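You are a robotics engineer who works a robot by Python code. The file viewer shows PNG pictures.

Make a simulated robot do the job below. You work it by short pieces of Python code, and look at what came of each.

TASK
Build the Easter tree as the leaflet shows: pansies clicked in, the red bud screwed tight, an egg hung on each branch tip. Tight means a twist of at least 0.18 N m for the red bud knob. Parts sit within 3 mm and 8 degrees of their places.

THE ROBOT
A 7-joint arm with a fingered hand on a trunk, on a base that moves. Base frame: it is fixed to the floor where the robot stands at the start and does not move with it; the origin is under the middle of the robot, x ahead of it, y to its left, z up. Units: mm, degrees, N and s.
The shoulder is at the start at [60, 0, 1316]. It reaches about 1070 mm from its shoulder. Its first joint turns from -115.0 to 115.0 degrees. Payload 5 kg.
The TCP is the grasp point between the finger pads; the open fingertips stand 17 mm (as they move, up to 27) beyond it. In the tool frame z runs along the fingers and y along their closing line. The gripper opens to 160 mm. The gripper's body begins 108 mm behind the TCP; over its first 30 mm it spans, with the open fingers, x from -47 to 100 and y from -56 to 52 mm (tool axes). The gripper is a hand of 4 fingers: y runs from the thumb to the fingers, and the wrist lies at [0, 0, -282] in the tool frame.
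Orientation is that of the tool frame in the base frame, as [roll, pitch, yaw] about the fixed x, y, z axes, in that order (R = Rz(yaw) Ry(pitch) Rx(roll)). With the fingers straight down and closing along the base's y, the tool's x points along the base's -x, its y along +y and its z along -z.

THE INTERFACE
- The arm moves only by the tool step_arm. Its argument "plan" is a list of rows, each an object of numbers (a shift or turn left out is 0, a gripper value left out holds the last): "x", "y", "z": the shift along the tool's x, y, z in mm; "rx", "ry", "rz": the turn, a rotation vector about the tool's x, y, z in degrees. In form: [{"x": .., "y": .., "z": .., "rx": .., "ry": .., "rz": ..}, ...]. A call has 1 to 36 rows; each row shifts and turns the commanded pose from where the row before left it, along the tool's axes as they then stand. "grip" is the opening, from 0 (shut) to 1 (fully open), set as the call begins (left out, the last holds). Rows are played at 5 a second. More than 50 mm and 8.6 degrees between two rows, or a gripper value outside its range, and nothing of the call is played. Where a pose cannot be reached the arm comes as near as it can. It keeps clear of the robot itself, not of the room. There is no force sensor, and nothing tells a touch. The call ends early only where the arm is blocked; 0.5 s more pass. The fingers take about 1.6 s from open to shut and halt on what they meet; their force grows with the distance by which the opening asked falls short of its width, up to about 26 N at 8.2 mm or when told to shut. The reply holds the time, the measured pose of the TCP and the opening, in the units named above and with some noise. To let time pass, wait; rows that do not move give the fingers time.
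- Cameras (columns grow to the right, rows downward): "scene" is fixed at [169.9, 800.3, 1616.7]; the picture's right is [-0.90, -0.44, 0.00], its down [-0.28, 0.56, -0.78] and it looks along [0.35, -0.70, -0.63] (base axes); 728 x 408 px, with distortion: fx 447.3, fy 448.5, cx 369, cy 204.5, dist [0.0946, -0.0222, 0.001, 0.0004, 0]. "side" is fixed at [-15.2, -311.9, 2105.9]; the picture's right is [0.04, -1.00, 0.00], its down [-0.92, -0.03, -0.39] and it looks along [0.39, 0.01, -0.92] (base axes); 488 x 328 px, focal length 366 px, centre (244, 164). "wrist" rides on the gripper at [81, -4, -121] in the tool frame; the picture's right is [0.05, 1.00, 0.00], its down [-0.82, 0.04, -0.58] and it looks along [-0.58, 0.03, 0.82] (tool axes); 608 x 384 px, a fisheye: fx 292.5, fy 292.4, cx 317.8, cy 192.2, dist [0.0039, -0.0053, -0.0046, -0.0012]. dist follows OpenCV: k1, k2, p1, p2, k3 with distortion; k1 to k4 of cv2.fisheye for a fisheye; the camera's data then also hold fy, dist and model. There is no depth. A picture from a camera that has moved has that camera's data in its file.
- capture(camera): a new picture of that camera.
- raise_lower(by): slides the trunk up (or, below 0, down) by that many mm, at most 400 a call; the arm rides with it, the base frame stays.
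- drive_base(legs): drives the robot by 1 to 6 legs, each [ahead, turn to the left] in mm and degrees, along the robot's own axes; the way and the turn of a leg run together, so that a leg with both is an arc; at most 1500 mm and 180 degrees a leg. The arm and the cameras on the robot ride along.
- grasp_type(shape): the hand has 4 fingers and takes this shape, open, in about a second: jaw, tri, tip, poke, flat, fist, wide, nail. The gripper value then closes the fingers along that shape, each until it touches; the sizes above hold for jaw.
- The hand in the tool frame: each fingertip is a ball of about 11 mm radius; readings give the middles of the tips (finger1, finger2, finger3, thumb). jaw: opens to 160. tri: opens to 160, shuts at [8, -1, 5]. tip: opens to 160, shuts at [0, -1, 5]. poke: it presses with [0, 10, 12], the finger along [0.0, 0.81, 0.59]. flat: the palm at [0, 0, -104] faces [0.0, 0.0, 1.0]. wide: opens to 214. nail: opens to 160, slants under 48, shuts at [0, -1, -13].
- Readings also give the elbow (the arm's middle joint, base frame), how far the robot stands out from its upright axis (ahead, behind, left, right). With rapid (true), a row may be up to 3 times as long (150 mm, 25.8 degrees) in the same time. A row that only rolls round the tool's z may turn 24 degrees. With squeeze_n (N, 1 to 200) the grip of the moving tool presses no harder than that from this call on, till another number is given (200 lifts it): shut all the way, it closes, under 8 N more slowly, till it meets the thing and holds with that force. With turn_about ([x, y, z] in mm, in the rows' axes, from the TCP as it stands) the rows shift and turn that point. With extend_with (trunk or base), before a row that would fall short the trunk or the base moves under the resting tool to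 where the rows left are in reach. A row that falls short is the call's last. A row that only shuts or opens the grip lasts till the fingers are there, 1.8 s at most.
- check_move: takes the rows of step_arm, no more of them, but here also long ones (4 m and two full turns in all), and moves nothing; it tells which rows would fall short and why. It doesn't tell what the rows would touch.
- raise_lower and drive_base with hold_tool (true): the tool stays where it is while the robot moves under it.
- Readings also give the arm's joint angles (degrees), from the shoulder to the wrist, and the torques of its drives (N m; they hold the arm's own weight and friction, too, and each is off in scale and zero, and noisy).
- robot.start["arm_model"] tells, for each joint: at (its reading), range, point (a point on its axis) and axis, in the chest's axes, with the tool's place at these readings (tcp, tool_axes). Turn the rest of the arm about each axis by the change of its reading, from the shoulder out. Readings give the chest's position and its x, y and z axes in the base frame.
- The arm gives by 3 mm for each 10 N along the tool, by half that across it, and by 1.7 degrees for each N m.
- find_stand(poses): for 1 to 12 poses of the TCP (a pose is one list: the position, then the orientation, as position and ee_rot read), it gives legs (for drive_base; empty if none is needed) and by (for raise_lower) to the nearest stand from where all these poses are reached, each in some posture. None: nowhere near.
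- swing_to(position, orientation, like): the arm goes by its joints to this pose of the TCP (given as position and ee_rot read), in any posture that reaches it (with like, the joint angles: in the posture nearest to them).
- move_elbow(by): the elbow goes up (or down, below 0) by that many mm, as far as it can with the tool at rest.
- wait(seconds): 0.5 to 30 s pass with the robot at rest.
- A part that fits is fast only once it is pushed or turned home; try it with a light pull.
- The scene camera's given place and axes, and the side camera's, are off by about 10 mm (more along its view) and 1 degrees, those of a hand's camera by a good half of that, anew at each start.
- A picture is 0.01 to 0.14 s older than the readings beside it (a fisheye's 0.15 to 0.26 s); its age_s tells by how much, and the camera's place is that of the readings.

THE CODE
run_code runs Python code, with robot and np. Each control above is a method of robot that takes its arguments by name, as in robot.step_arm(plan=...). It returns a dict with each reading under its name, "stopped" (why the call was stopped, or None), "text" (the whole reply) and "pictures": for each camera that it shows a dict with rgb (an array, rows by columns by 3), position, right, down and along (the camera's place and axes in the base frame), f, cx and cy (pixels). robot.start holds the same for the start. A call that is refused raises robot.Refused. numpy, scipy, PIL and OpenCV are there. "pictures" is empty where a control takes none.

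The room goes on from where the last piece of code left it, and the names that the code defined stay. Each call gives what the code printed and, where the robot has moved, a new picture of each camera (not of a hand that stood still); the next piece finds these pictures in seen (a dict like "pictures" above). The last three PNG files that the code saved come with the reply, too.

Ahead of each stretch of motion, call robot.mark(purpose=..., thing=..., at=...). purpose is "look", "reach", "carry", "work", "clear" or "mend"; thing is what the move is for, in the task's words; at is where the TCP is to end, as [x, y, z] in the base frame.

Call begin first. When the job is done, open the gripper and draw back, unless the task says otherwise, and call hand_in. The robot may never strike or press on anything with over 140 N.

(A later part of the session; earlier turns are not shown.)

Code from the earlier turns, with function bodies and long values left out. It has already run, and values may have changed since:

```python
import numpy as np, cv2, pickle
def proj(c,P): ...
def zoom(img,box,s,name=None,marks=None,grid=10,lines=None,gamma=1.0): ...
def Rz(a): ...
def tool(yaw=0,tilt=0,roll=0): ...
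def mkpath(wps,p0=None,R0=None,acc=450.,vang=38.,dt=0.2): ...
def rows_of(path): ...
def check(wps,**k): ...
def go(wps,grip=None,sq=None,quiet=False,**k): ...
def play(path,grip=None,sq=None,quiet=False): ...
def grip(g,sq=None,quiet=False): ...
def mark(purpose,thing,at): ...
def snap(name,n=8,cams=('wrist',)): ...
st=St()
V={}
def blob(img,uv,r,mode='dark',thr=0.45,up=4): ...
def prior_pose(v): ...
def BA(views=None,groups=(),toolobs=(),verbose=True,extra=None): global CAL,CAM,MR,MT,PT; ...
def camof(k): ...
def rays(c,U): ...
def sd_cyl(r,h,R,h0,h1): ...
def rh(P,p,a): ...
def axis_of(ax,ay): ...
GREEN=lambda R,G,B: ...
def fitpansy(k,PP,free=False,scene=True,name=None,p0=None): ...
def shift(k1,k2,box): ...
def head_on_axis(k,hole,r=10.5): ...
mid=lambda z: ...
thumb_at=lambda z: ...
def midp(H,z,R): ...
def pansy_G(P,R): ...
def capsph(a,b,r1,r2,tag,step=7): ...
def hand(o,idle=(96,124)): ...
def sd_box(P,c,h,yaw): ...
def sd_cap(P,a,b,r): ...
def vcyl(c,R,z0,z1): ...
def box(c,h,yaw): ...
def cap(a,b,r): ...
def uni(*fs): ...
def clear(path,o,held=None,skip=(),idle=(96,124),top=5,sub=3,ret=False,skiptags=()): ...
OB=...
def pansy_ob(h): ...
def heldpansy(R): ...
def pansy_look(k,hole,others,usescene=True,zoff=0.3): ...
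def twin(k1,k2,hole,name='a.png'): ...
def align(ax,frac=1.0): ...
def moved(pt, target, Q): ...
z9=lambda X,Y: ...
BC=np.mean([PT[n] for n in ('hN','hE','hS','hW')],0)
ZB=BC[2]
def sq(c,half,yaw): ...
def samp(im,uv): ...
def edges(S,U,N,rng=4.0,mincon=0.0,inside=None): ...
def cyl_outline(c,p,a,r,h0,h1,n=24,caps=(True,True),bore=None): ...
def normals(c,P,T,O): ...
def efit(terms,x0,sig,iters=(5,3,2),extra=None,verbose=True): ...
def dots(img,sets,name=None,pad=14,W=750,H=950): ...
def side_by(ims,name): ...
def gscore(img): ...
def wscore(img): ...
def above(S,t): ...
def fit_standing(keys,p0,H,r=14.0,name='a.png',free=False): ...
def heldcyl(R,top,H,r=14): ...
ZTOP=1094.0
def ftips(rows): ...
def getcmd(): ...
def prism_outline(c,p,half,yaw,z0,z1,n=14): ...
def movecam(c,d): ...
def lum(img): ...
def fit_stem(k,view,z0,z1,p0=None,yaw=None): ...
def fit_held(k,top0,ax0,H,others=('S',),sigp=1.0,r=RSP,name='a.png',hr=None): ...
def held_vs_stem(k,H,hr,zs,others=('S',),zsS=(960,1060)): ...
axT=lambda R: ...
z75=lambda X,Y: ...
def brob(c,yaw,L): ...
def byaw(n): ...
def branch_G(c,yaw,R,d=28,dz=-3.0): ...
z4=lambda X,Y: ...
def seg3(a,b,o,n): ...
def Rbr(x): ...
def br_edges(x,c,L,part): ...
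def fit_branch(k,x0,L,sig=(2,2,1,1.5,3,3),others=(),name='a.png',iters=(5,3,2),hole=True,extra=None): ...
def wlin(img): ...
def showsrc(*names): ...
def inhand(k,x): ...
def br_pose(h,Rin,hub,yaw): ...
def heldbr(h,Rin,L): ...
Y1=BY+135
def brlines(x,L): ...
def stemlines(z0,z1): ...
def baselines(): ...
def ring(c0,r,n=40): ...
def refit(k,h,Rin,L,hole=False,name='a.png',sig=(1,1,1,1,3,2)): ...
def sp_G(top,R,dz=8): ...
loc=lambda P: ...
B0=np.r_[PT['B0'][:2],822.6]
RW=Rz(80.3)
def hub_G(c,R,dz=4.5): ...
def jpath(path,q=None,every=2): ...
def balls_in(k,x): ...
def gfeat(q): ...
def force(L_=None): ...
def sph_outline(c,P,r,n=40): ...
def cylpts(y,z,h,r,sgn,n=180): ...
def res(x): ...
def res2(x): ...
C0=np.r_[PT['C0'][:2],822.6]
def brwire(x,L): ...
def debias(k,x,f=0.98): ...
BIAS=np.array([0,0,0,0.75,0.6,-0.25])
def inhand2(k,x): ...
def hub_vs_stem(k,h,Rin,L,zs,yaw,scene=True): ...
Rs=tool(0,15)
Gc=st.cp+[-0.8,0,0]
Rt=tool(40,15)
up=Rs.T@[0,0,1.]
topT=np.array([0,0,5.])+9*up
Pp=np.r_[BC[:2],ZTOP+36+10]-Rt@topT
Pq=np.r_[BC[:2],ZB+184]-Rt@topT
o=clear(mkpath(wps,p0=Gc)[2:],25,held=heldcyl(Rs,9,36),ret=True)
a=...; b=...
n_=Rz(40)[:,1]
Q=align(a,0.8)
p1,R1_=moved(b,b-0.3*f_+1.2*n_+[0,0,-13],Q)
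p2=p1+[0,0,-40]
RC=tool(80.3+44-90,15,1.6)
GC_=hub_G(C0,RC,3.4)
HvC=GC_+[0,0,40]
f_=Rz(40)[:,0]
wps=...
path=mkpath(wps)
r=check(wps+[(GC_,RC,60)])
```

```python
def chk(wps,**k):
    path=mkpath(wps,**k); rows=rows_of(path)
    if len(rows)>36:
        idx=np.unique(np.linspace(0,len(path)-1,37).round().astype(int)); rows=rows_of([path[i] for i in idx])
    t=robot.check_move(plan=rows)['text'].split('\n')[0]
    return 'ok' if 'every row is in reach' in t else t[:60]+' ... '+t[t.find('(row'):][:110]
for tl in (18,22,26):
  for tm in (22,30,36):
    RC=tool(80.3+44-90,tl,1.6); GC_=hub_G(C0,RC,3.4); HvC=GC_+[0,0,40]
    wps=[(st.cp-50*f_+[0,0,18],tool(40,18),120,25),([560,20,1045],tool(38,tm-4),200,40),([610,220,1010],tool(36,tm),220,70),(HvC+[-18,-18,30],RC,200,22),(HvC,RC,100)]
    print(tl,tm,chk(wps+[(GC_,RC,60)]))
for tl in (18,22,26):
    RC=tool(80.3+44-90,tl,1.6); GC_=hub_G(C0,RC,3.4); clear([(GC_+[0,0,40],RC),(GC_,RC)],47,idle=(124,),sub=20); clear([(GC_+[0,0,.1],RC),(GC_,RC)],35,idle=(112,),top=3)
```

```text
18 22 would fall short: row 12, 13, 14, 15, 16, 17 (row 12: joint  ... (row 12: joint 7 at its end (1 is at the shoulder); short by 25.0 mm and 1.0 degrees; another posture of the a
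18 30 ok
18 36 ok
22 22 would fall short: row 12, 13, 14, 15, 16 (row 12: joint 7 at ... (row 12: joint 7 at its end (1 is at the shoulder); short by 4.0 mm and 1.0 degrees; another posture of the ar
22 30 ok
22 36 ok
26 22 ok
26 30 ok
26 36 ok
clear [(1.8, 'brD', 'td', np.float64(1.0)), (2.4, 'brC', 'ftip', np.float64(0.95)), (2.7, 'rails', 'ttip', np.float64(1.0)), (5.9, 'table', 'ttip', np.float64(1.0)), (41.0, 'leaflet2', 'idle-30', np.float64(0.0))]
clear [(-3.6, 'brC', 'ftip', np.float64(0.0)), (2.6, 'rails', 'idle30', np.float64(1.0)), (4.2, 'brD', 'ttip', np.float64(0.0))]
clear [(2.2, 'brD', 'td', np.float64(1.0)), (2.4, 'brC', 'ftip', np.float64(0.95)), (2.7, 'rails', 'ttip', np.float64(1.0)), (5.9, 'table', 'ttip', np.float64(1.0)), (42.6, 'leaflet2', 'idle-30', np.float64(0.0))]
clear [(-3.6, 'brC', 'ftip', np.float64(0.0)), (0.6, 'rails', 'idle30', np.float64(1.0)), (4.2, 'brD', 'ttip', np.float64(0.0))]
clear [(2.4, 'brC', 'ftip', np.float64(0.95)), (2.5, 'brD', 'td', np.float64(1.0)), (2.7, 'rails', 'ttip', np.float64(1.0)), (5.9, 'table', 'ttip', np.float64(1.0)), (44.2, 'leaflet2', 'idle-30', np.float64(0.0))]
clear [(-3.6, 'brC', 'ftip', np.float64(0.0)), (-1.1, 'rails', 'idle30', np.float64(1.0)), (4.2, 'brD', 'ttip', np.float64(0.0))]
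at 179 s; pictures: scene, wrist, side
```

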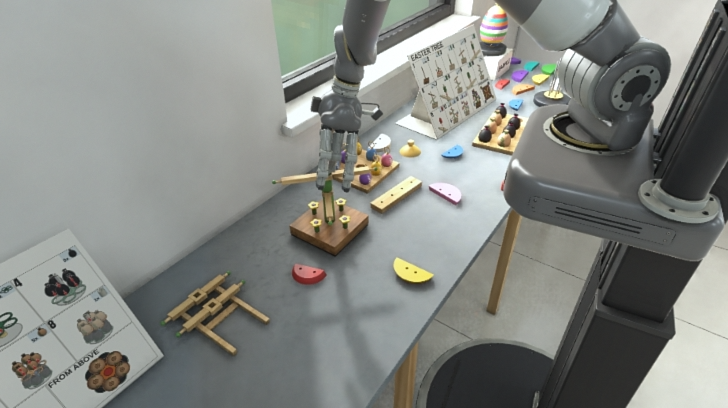

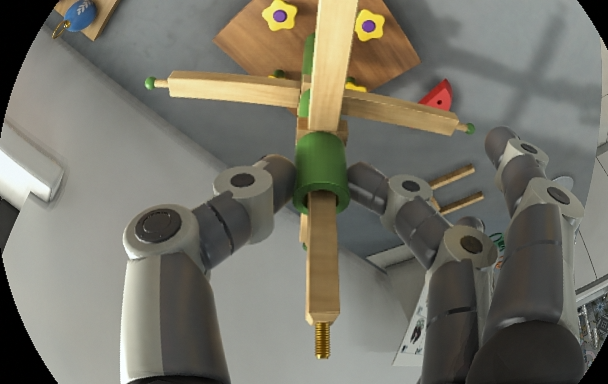

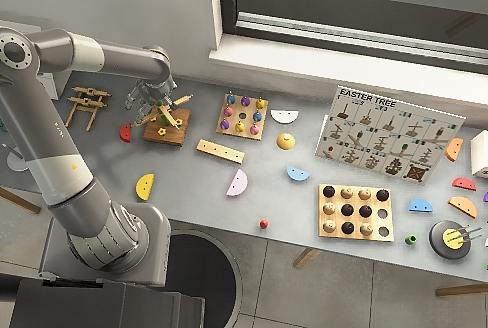

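```python
RC=tool(80.3+44-90,21,1.6); GC_=hub_G(C0,RC,3.4); HvC=GC_+[0,0,36]
wps=[(st.cp-50*f_+[0,0,18],tool(40,18),120,25),([560,20,1045],tool(38,26),200,40),([610,220,1010],tool(36,31),220,70),(HvC+[-18,-18,30],tool(34.3,24,1.2),200,22),(HvC,RC,100)]
R3=tool(Y1+44-90,21,1.6); P3=hub_G(np.r_[BC[:2],ZTOP+22],R3); P3f=hub_G(np.r_[BC[:2],ZB+196],R3)
w2=[(GC_,RC,60),(GC_+[0,0,50],RC,100,20),([720,300,1060],tool(48,21),200,80),(P3+[2,100,20],tool(74,21),200,45),(P3,R3,140),(P3f,R3,100)]
a_,b_=chk(wps+[(GC_,RC,60)]),chk(wps+w2); print(a_,b_); o=clear(mkpath(wps)[3:],47,ret=True); print(o[:3])
if a_=='ok' and o[0][0]>15:
    mark('clear','short spacer',wps[0][0]); grip(47.5/160,quiet=True)
    mark('reach','short branch 3',GC_); go(wps)
    snap('w76',2); snap('w76',8,cams=('wrist','scene','side'))
    x76=debias('w76',fit_branch('w76',debias('w76',np.r_[C0,80.3,0,0],1/.98),86,sig=(3,3,2,1.5,.5,.5),name='a.png',iters=(7,5,3,2))); print(x76.round(2),C0)
    zoom(V['w76']['rgb'],(50,0,450,260),3.9,'b.png',grid=20,gamma=0.7,lines=[proj(camof('w76'),l) for l in brwire(np.r_[C0,80.3,0,0],86)[:2]+brwire(np.r_[PT['D0'],80.3,0,0],86)[:2]])
```

```text
ok ok
[(23.2, 'brD', 'ttip', np.float64(1.0)), (23.9, 'brC', 'ttip', np.float64(1.0)), (27.2, 'rails', 'idle30', np.float64(1.0))]
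t 185.4 stopped None pos [755.0, 360.4, 859.9] cmd [756.1 358.2 859.9] dp [-1.1  2.2  0. ] drot [ 0.06 -0.08 -0.1 ]
  open 45.3 tip tips [[29.8, 125.7, -15.0], [0.3, 34.8, 6.8], [-30.1, 124.7, -15.2], [0.1, -36.5, 3.5]]
  q [-10.4, 71.2, 27.2, 79.3, 126.4, -23.5, 131.6] tau [1.51, -47.69, 9.78, -5.86, -0.12, 0.71, 0.19] elbow [500.7, 87.3, 1408.8] chest [69.1, -0.3, 1316.8]
fit [758.33 362.15 820.74  80.77   0.71  -0.58] sd [0.24 0.2  0.32 0.2  0.3  0.31] [(52, 0.18), (22, 0.13)]
[756.44 360.61 823.19  80.77   0.71  -0.58] [757.53733823 359.30020296 822.6       ]
at 185 s; pictures: scene, wrist, side, a.png, b.png
```

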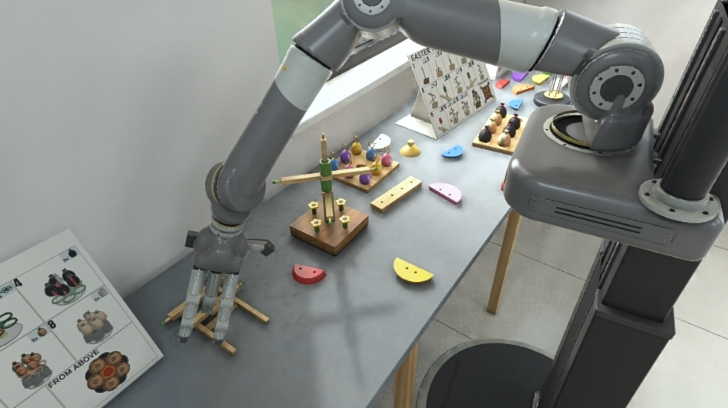

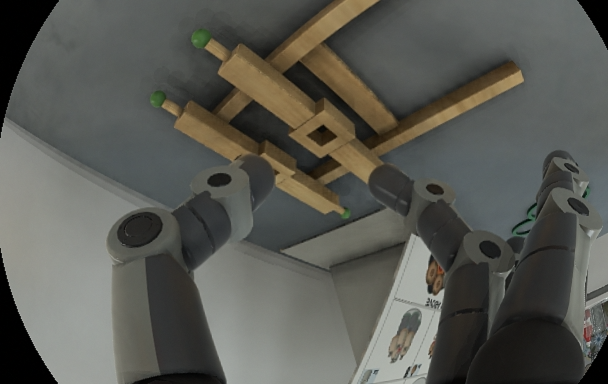

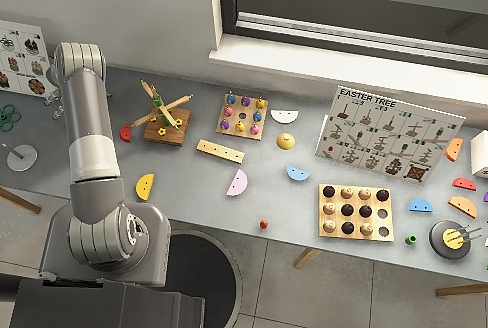

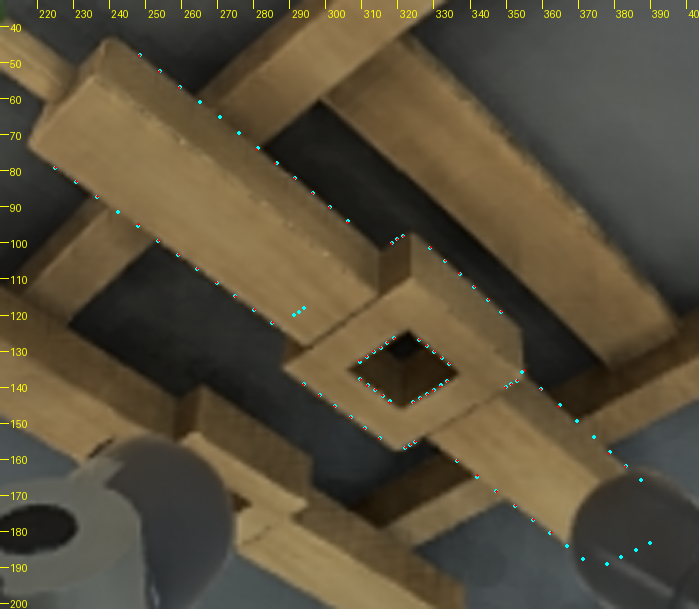

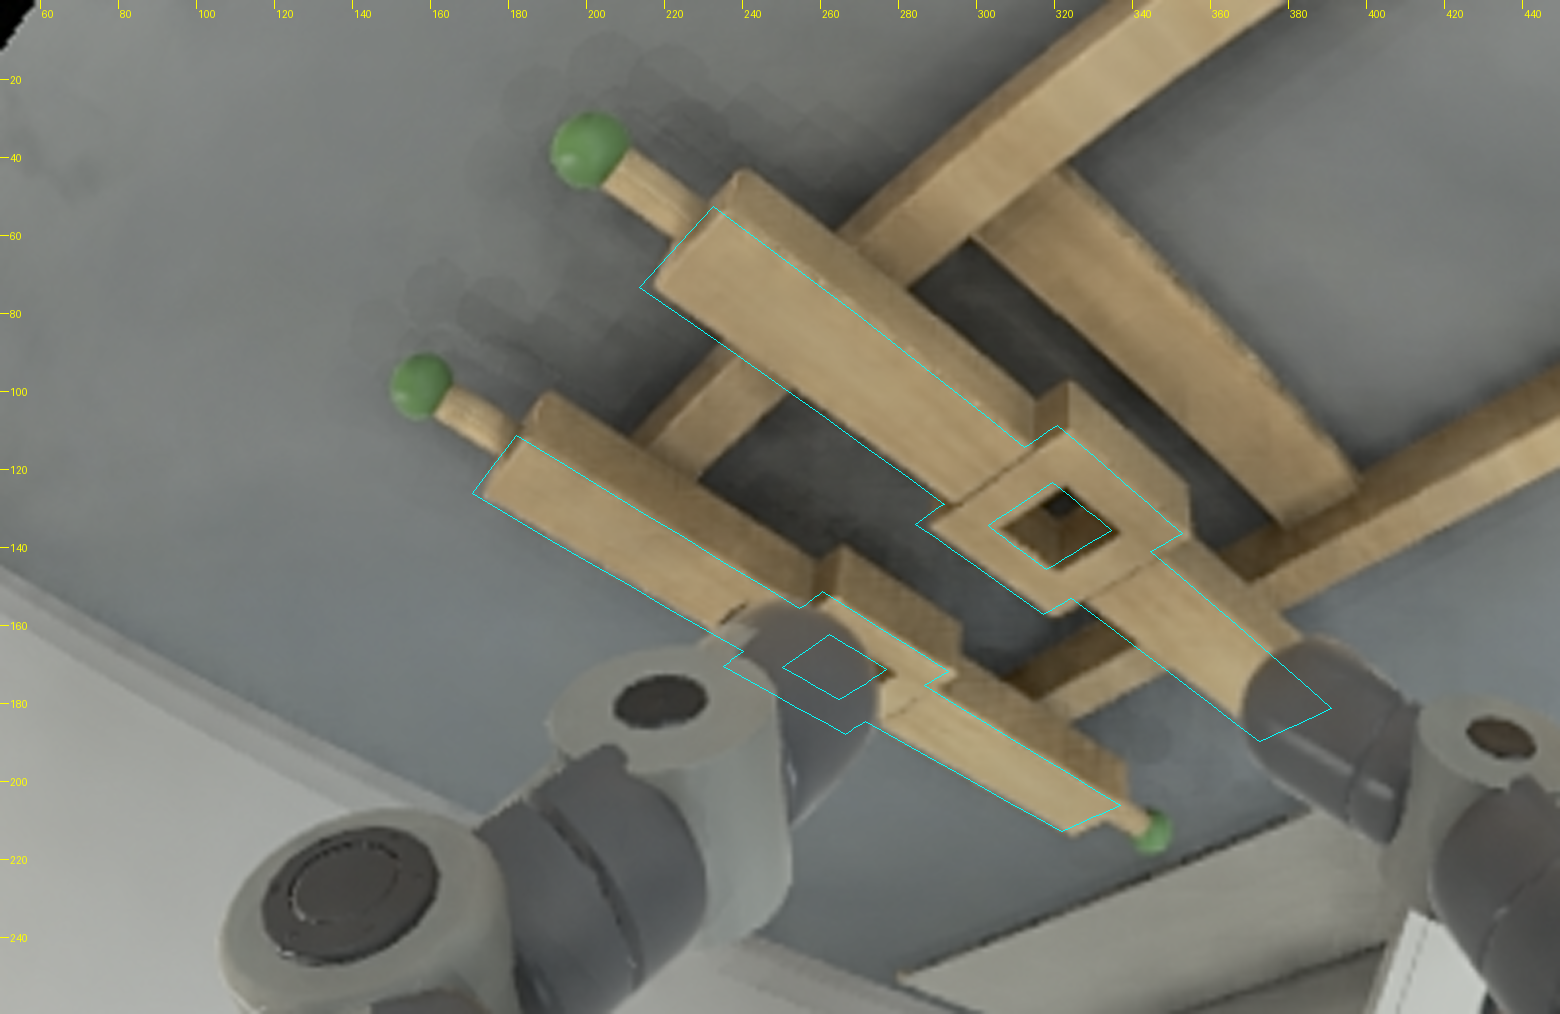

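```python
p,R=prior_pose(V['w76']); d=hub_G([756.8,360.9,822.7],RC,3.2)-p; print(d)
Gc=st.cp+d
go([(Gc+[0,0,22],RC,60,5),(Gc,RC,38)]); print(force())
snap('w77',8)
x77=debias('w77',fit_branch('w77',debias('w77',x76,1/.98),86,sig=(3,3,2,1.5,.5,.5),name='a.png',iters=(7,5,3,2))); print(x77.round(2),balls_in('w77',x77-BIAS))
```

```text
[  0.01758678   0.54035227 -36.88695403]
t 186.7 stopped None pos [756.3, 359.9, 824.0] cmd [756.2 358.7 823. ] dp [0.1 1.2 1. ] drot [ 0.19 -0.11 -0.06]
  open 45.6 tip tips [[29.8, 125.7, -15.0], [0.3, 34.8, 6.8], [-30.1, 124.7, -15.2], [0.1, -36.5, 3.5]]
  q [-11.8, 75.5, 25.4, 76.1, 124.8, -21.2, 131.6] tau [1.54, -46.21, 9.23, -5.39, -0.11, 0.59, 0.11] elbow [500.2, 94.0, 1379.2] chest [69.0, -0.5, 1316.9]
{2: (np.float64(1.54), np.float64(2.2)), 3: (np.float64(-0.11), np.float64(0.5)), 4: (np.float64(0.56), np.float64(1.9)), 6: (np.float64(-0.04), np.float64(0.6))}
fit [759.22 360.89 818.76  81.18   0.9   -0.39] sd [0.23 0.2  0.22 0.15 0.15 0.29] [(53, 0.23), (22, 0.2)]
[757.33 359.37 820.51  81.18   0.9   -0.39] [array([25.7, 24.2, -2. ]), array([-26. , -25. ,  -0.7])]
at 187 s; pictures: scene, wrist, side, a.png
```

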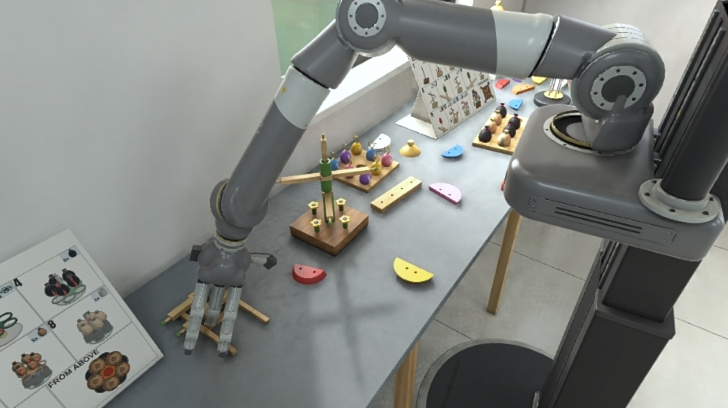

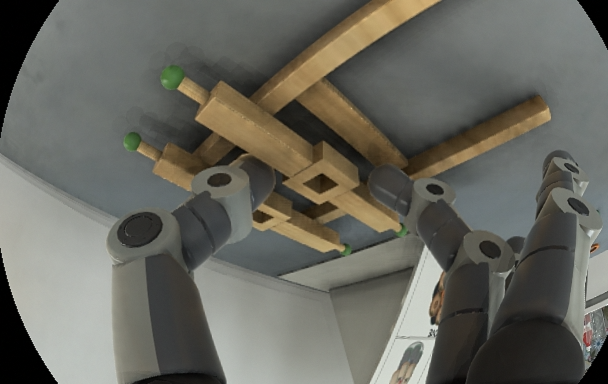

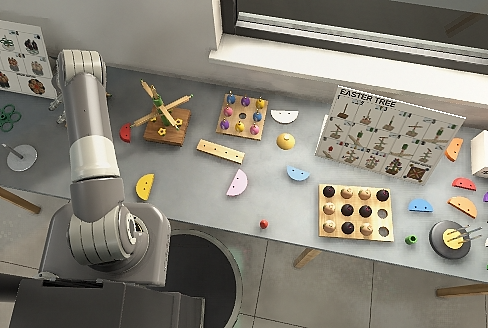

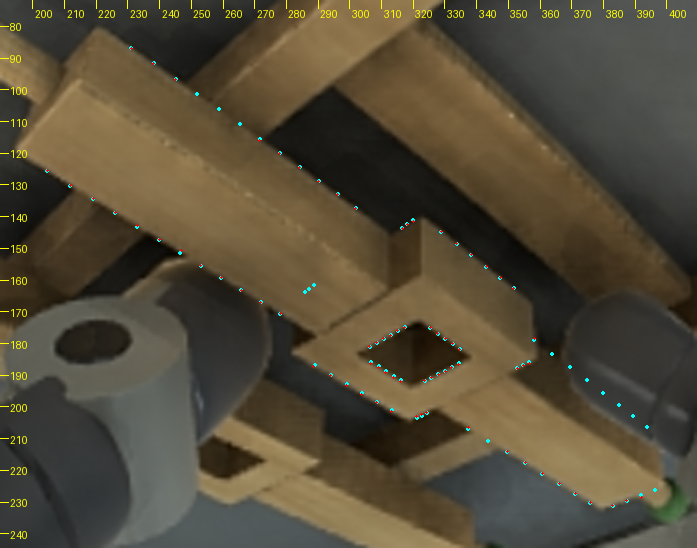

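```python
def ballres(k,names):
    c=camof(k); out={}
    for n in names:
        u=proj(c,PT[n])[0]; sc=np.linalg.norm(PT[n]-c['position'])/292
        b=blob(V[k]['rgb'],u,5/sc,'green') if 5<u[0]<600 and 5<u[1]<380 else None
        out[n]=None if b is None else ((b-u)*sc).round(1)
    print(k,out)
for k in('w66','w76','w77'): ballres(k,['C1','C2','D1','D2']); print(V[k]['tp'],prior_pose(V[k])[0].round(1),V[k]['cp'].round(1))
def railw(): return [np.array([B0+RW@[x,y,z] for y in np.linspace(-116,66,20)]) for x,z in [(40,-12),(50,-12),(-40,-12),(-50,-12),(40,-22.6),(-50,-22.6)]]+[np.array([B0+RW@[x,y,-18.7] for x in np.linspace(-40,40,10)]) for y in(-17,-33)]
zoom(V['w77']['rgb'],(110,40,450,270),4.6,'a.png',grid=20,gamma=0.7,lines=[proj(camof('w77'),l) for l in railw()+brwire(np.r_[C0,80.3,0,0],86)[:2]])
```

```text
w66 {'C1': array([0.9, 2.1]), 'C2': array([-0.9,  1. ]), 'D1': array([0.6, 1.9]), 'D2': array([-1.1,  1.2])}
[706.7 366.9 825.7] [706.7 366.7 825.2] [705.7 367.1 823.3]
w76 {'C1': array([-2.1,  4.6]), 'C2': array([1.7, 0.2]), 'D1': array([2.5, 1.3]), 'D2': array([1.3, 0. ])}
[755.  360.4 859.9] [755.4 359.2 861.1] [756.1 358.2 859.9]
w77 {'C1': array([ 0.8, -0.7]), 'C2': array([ 1. , -1.5]), 'D1': array([ 0.8, -1.2]), 'D2': array([ 0.3, -1.9])}
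[756.3 359.9 824. ] [755.9 358.8 824. ] [756.2 358.7 823. ]
at 187 s; pictures: a.png
```

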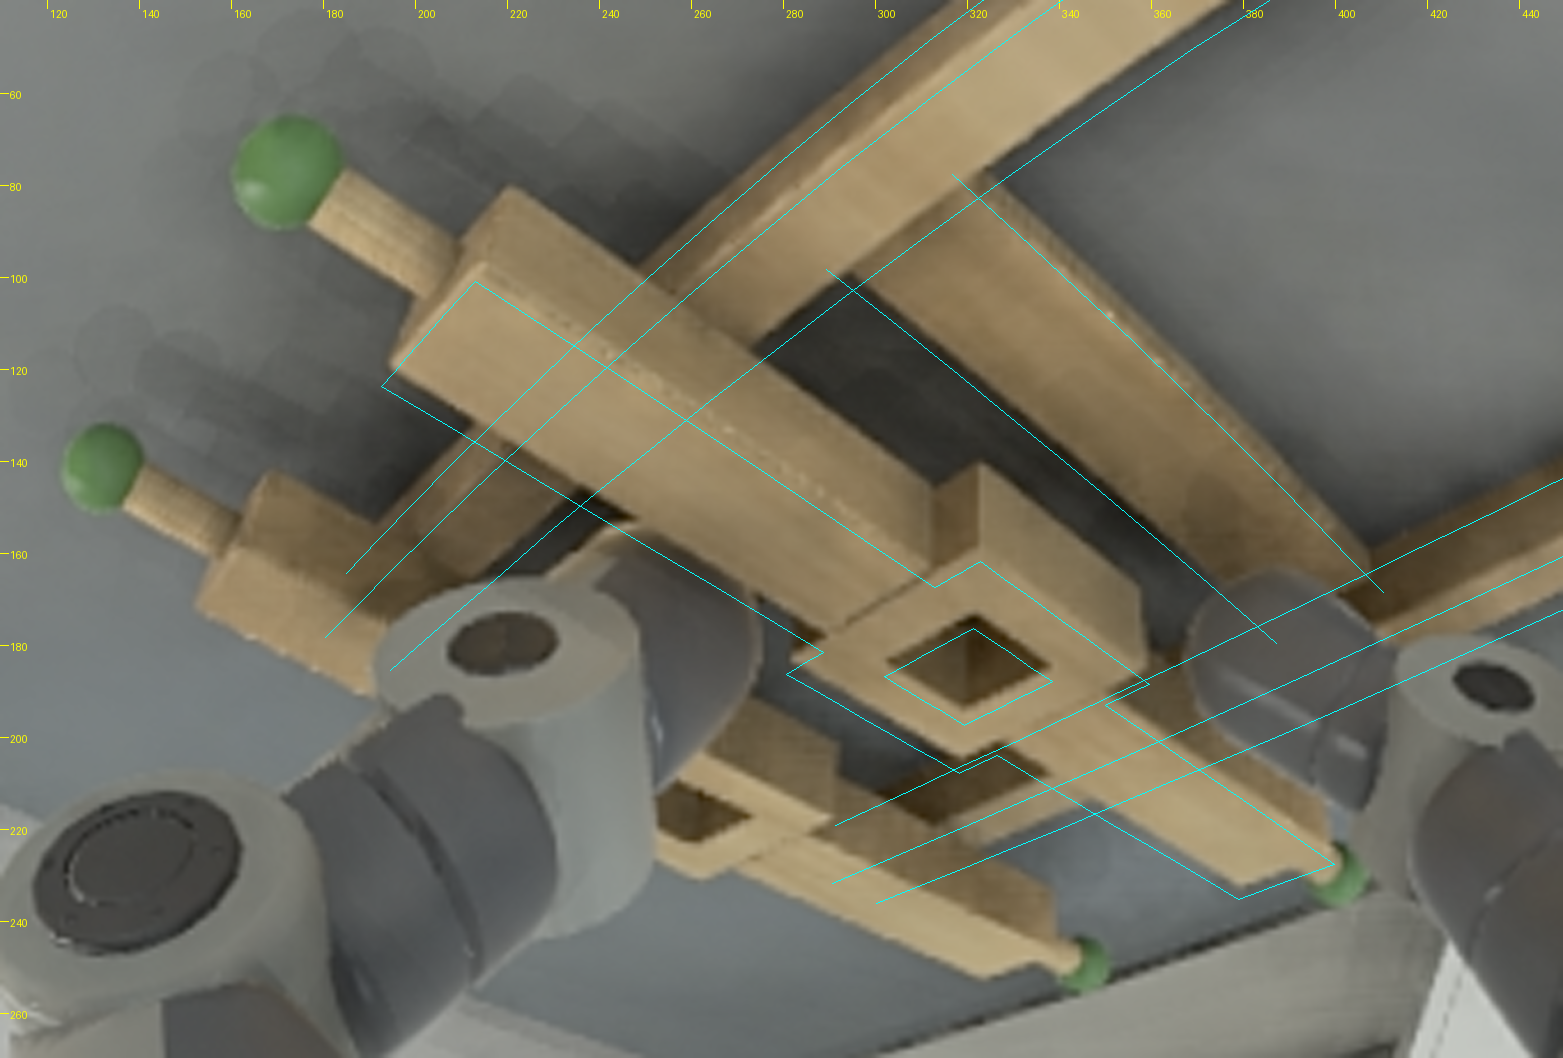

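```python
RC2=tool(80.3+44-90,21,3.5); fb=np.array([0,34.5,6.5])
Gc=st.cp+RC@fb-RC2@fb+[0,0,0.5]
go([(Gc,RC2,20)],quiet=True); print(force())
snap('w78',4)
zoom(V['w78']['rgb'],(210,130,430,240),6,'a.png',grid=10,gamma=0.7)
x78=debias('w78',fit_branch('w78',debias('w78',x77,1/.98),86,sig=(3,3,2,1.5,.5,.5),name=None,iters=(5,3,2))); bl=balls_in('w78',x78-BIAS); print(bl)
if max(bl[0][2],bl[1][2])<-1.2:
    path=[(Gc,RC2)]*4+mkpath([(Gc+[0,0,40],RC2,80)])[1:]
    play(path,grip=0.0,sq=16)
    snap('w79',8,cams=('wrist','scene','side'))
    x79=debias('w79',fit_branch('w79',debias('w79',np.r_[x78[:3]+prior_pose(V['w79'])[0]-prior_pose(V['w78'])[0],x78[3:]],1/.98),86,sig=(3,3,3,2,4,4),name='b.png',iters=(8,5,3,2)))
    print((x79-BIAS).round(1),balls_in('w79',x79-BIAS))
```

```text
{2: (np.float64(-0.03), np.float64(-0.0)), 3: (np.float64(0.3), np.float64(-1.2)), 4: (np.float64(0.01), np.float64(0.0)), 6: (np.float64(0.18), np.float64(-2.3))}
fit [759.73 362.08 822.04  80.9    1.05  -0.38] sd [0.21 0.2  0.2  0.13 0.14 0.28] [(59, 0.26), (22, 0.14)]
[array([24.7, 24.6, -4.8]), array([-25.9, -25.4,  -5.6])]
t 190.6 stopped None pos [754.5, 361.4, 861.7] cmd [756.6 358.8 862.4] dp [-2.1  2.6 -0.7] drot [-0.08 -0.05 -0.04]
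  open 33.7 tip tips [[30.4, 98.0, 3.7], [0.1, 29.7, 6.2], [-30.5, 93.5, 4.3], [-0.3, -27.8, 3.7]]
  q [-7.8, 72.3, 30.2, 78.9, 127.5, -24.4, 128.0] tau [1.78, -46.37, 11.14, -6.13, 0.02, 0.62, 0.09] elbow [501.7, 74.1, 1401.5] chest [69.2, -0.4, 1316.8]
fit [756.03 363.66 860.75  81.32   0.76   0.23] sd [0.24 0.23 0.23 0.15 0.16 0.37] [(38, 0.1), (22, 0.16)]
[754.2 362.  862.4  80.6   0.2   0.5] [array([20.7, 18.3, -5. ]), array([-20.4, -22. ,  -5.3])]
at 191 s; pictures: scene, wrist, side, a.png, b.png
```

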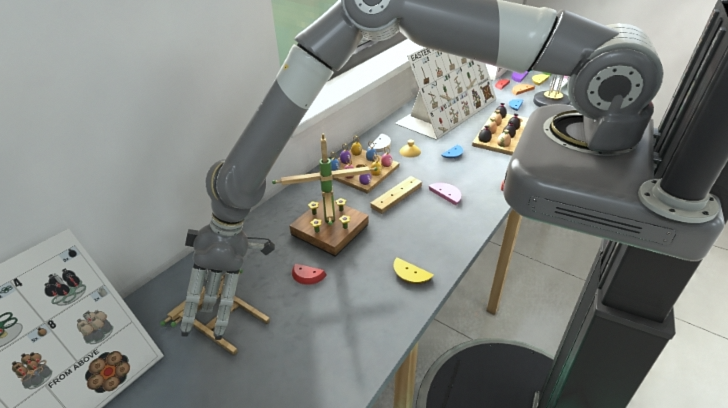

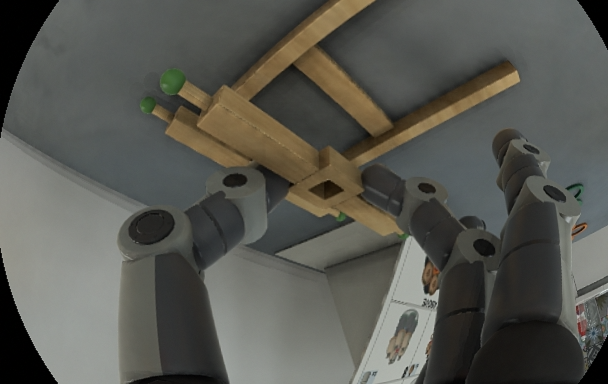

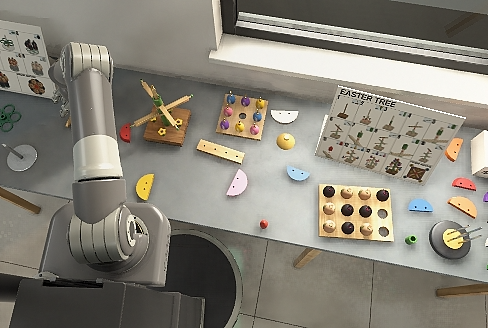

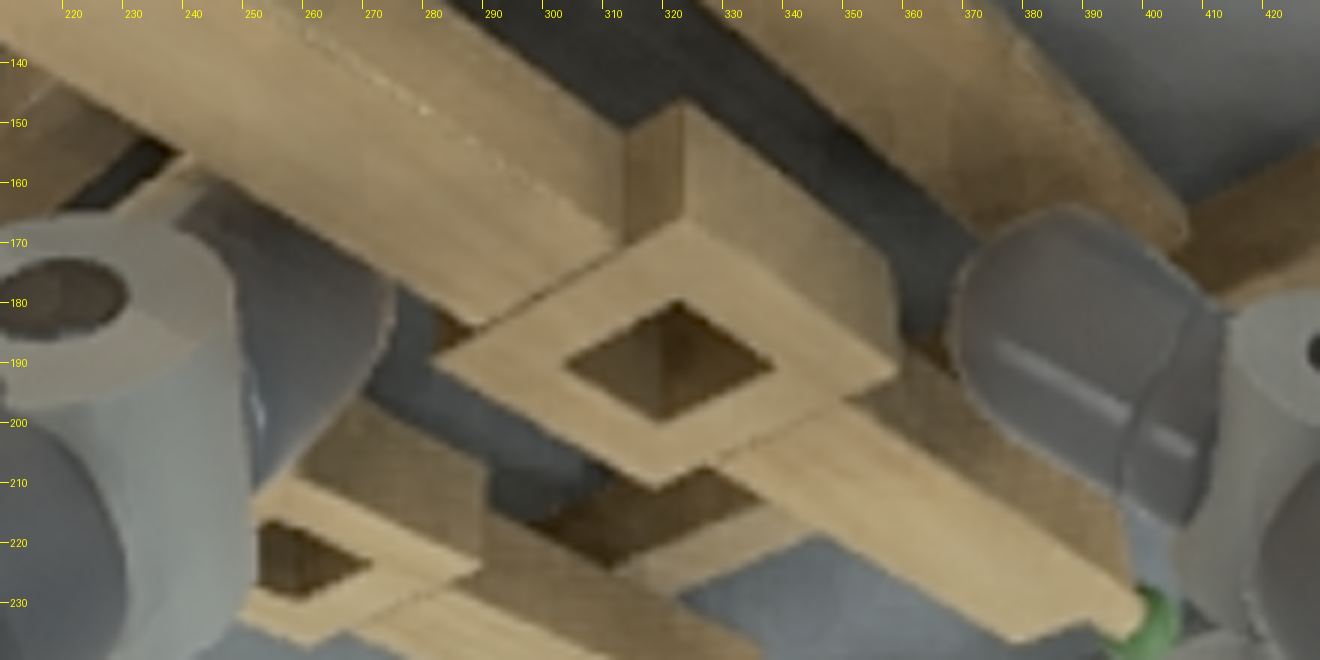

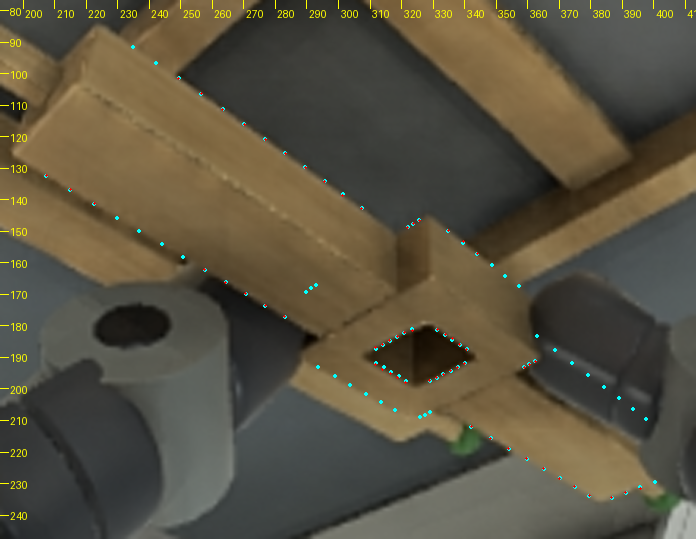

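```python
OB.pop('brC',None)
hC,RCi=inhand2('w79',x79); print(hC)
Ph,Rh=br_pose(hC,RCi,[BC[0],BC[1],ZTOP+12+10],Y1); Pf,_=br_pose(hC,RCi,[BC[0],BC[1],ZB+196],Y1)
wps=[([725,310,1060],tool(46,21,3.5),200,80),(Ph+[2,100,20],tool(73,21,3.5),200,45),(Ph,Rh,140)]
path=mkpath(wps); o=clear(path,35,held=heldbr(hC,RCi,86),ret=True); print(o[:5]); a_=chk(wps+[(Pf,Rh,100)]); print(a_)
clear(mkpath([(Pf,Rh,100)],p0=Ph,R0=Rh),47)
if a_=='ok' and o[0][0]>=0.5 and o[1][0]>10:
    mark('carry','short branch 3',Pf)
    go(wps); snap('w80',8,cams=('wrist','scene','side'))
    x80,x80c,xs,n_,f_=hub_vs_stem('w80',hC,RCi,86,(1025,1070),Y1)
```

```text
[-0.67751341  2.38782295 -0.32209293]
[(1.0, 'stem', 'held', np.float64(1.0)), (24.8, 'brD', 'ttip', np.float64(0.0)), (32.7, 'rails', 'idle30', np.float64(0.0)), (41.7, 'table', 'held', np.float64(0.0)), (43.0, 'leaflet2', 'idle-30', np.float64(0.0))]
ok
clear [(9.2, 'sp2', 'ftip', np.float64(1.0)), (13.0, 'stem', 'ftip', np.float64(0.28)), (32.9, 'br2', 'ttip', np.float64(1.0)), (46.4, 'sp1', 'ttip', np.float64(1.0)), (78.9, 'br1', 'ttip', np.float64(1.0))]
t 194.1 stopped None pos [663.3, 14.2, 1114.7] cmd [ 663.4   14.5 1115.3] dp [-0.1 -0.3 -0.6] drot [ 0.29 -0.    0.28]
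  open 33.7 tip tips [[30.5, 97.1, 3.9], [0.1, 29.7, 6.2], [-29.8, 94.9, 5.0], [-0.3, -27.8, 3.7]]
  q [61.1, 64.8, 78.2, 103.9, 151.9, -72.0, 58.0] tau [1.13, -33.58, 17.62, -3.85, 0.46, 0.55, 0.21] elbow [334.6, -289.5, 1472.2] chest [69.4, -0.8, 1317.0]
fit [ 661.05   16.99 1113.98  127.75    0.68   -1.48] sd [0.05 0.3  0.21 0.14 0.14 0.34] [(50, 0.17), (22, 0.16)]
fit [661.28  14.9    6.35] sd [0.08 1.45 0.08] [(24, 0.34)]
hub [ 660.96   14.56 1115.63  127.      0.08   -1.23] yaw err 0.15 | wrist: lateral 0.18 forward -0.29 | by readings -0.02 -0.73
S 1 [326.9 145.8] [-1.4 -0.2]
S -1 [317.8 109.9] [1.6 5.3]
D 1 [126.7  95. ] [-0.8 -0. ]
D -1 [173.   69.5] [-0.9 -1.6]
at 194 s; pictures: scene, wrist, side, a.png, b.png, c.png
```

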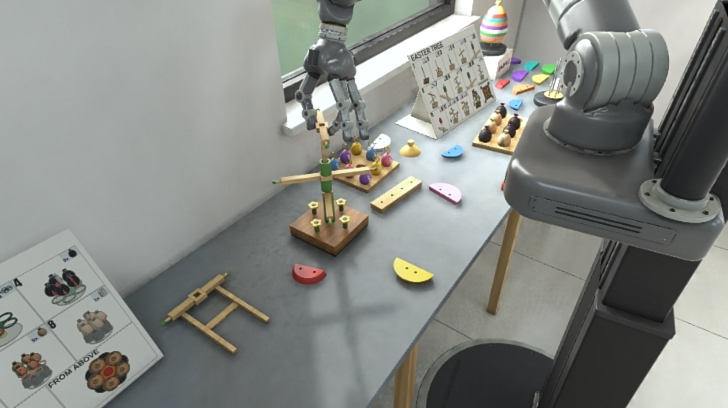

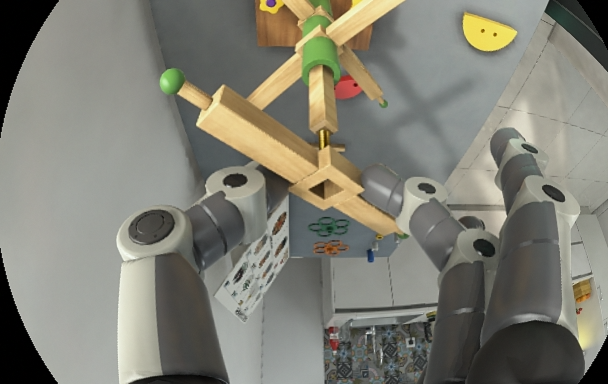

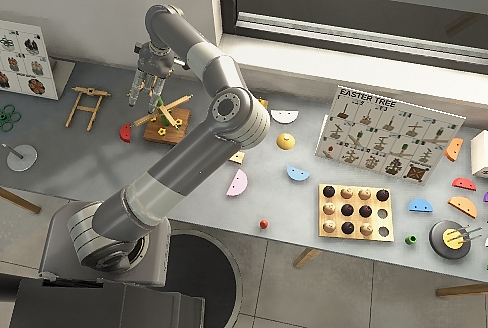

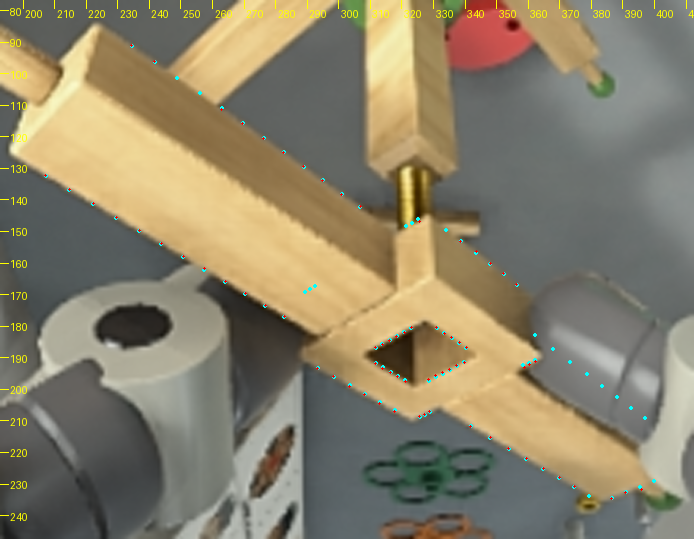

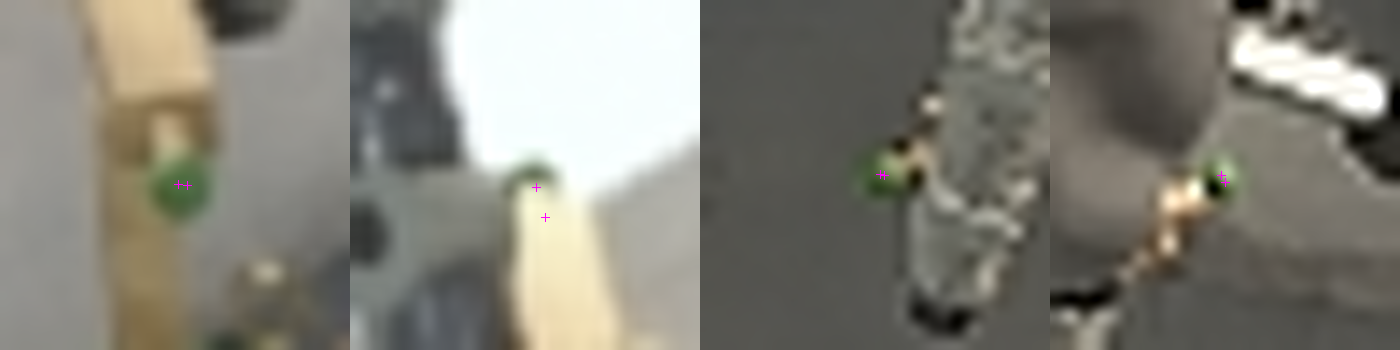

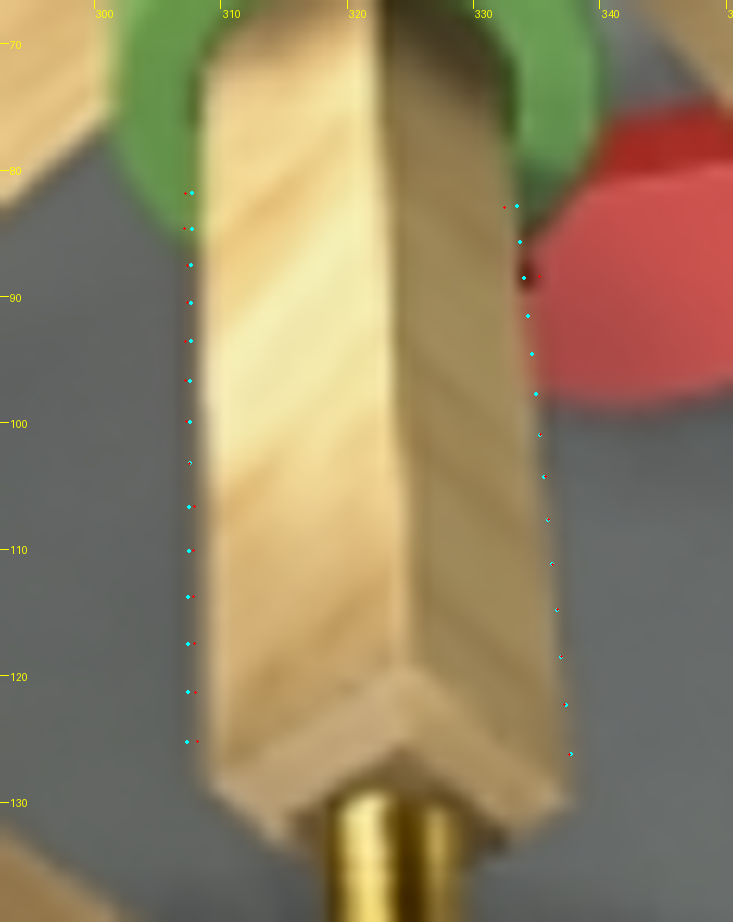

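```python
dz=ZB+196+0.3-x80c[2]; b0=st.cp-0.1*n_+0.2*f_
go([(b0+[0,0,-18],st.cR,45,3),(b0+[0,0,-46],st.cR,28,3),(b0+[0,0,dz+6],st.cR,50,2),(b0+[0,0,dz],st.cR,25)]); print(force())
snap('w81',6,cams=('wrist','scene','side'))
print(shift('w80','w81',(160,65,240,130)),shift('w53_scene','w81_scene',(290,225,370,255)))
x81,x81c,xs,n_,f_=hub_vs_stem('w81',hC,RCi,86,(1040,1070),Y1); print(ZB+196)
zoom(V['w81']['rgb'],(150,40,450,330),3.2,'c.png',grid=20)
```

```text
t 197.0 stopped None pos [663.4, 14.6, 1032.8] cmd [ 663.5   14.7 1031.4] dp [-0.1 -0.1  1.4] drot [ 0.18 -0.08  0.24]
  open 33.3 tip tips [[30.5, 97.1, 3.9], [0.1, 29.7, 6.2], [-29.8, 94.9, 5.0], [-0.4, -27.4, 3.9]]
  q [58.8, 71.4, 71.9, 104.4, 141.9, -65.2, 57.0] tau [1.17, -34.24, 18.07, -2.45, 0.34, 0.79, 0.14] elbow [357.5, -297.5, 1428.6] chest [69.0, -0.7, 1316.5]
{2: (np.float64(0.24), np.float64(0.9)), 3: (np.float64(0.45), np.float64(-1.0)), 4: (np.float64(0.02), np.float64(0.2)), 6: (np.float64(0.17), np.float64(-2.5))}
[1.06 0.17] [-0.   -0.03]
fit [ 660.56   17.54 1030.84  127.66    0.09   -0.53] sd [0.06 0.3  0.22 0.15 0.15 0.39] [(46, 0.13), (11, 0.13)]
fit [660.26  15.38   6.01] sd [0.05 1.45 0.08] [(27, 0.12)]
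hub [ 660.49   15.12 1032.5   126.91   -0.51   -0.28] yaw err 0.06 | wrist: lateral -0.32 forward -0.25 | by readings 0.55 -0.36
S 1 [329.3 178.6] [-4.8 10.9]
S -1 [320.4 140.1] [-0.1 -1. ]
D 1 [133.8 108.8] [-0.4 -1.5]
D -1 [177.1  84.1] [ 1. -1.]
1031.3687701467843
at 197 s; pictures: scene, wrist, side, a.png, b.png, c.png
```

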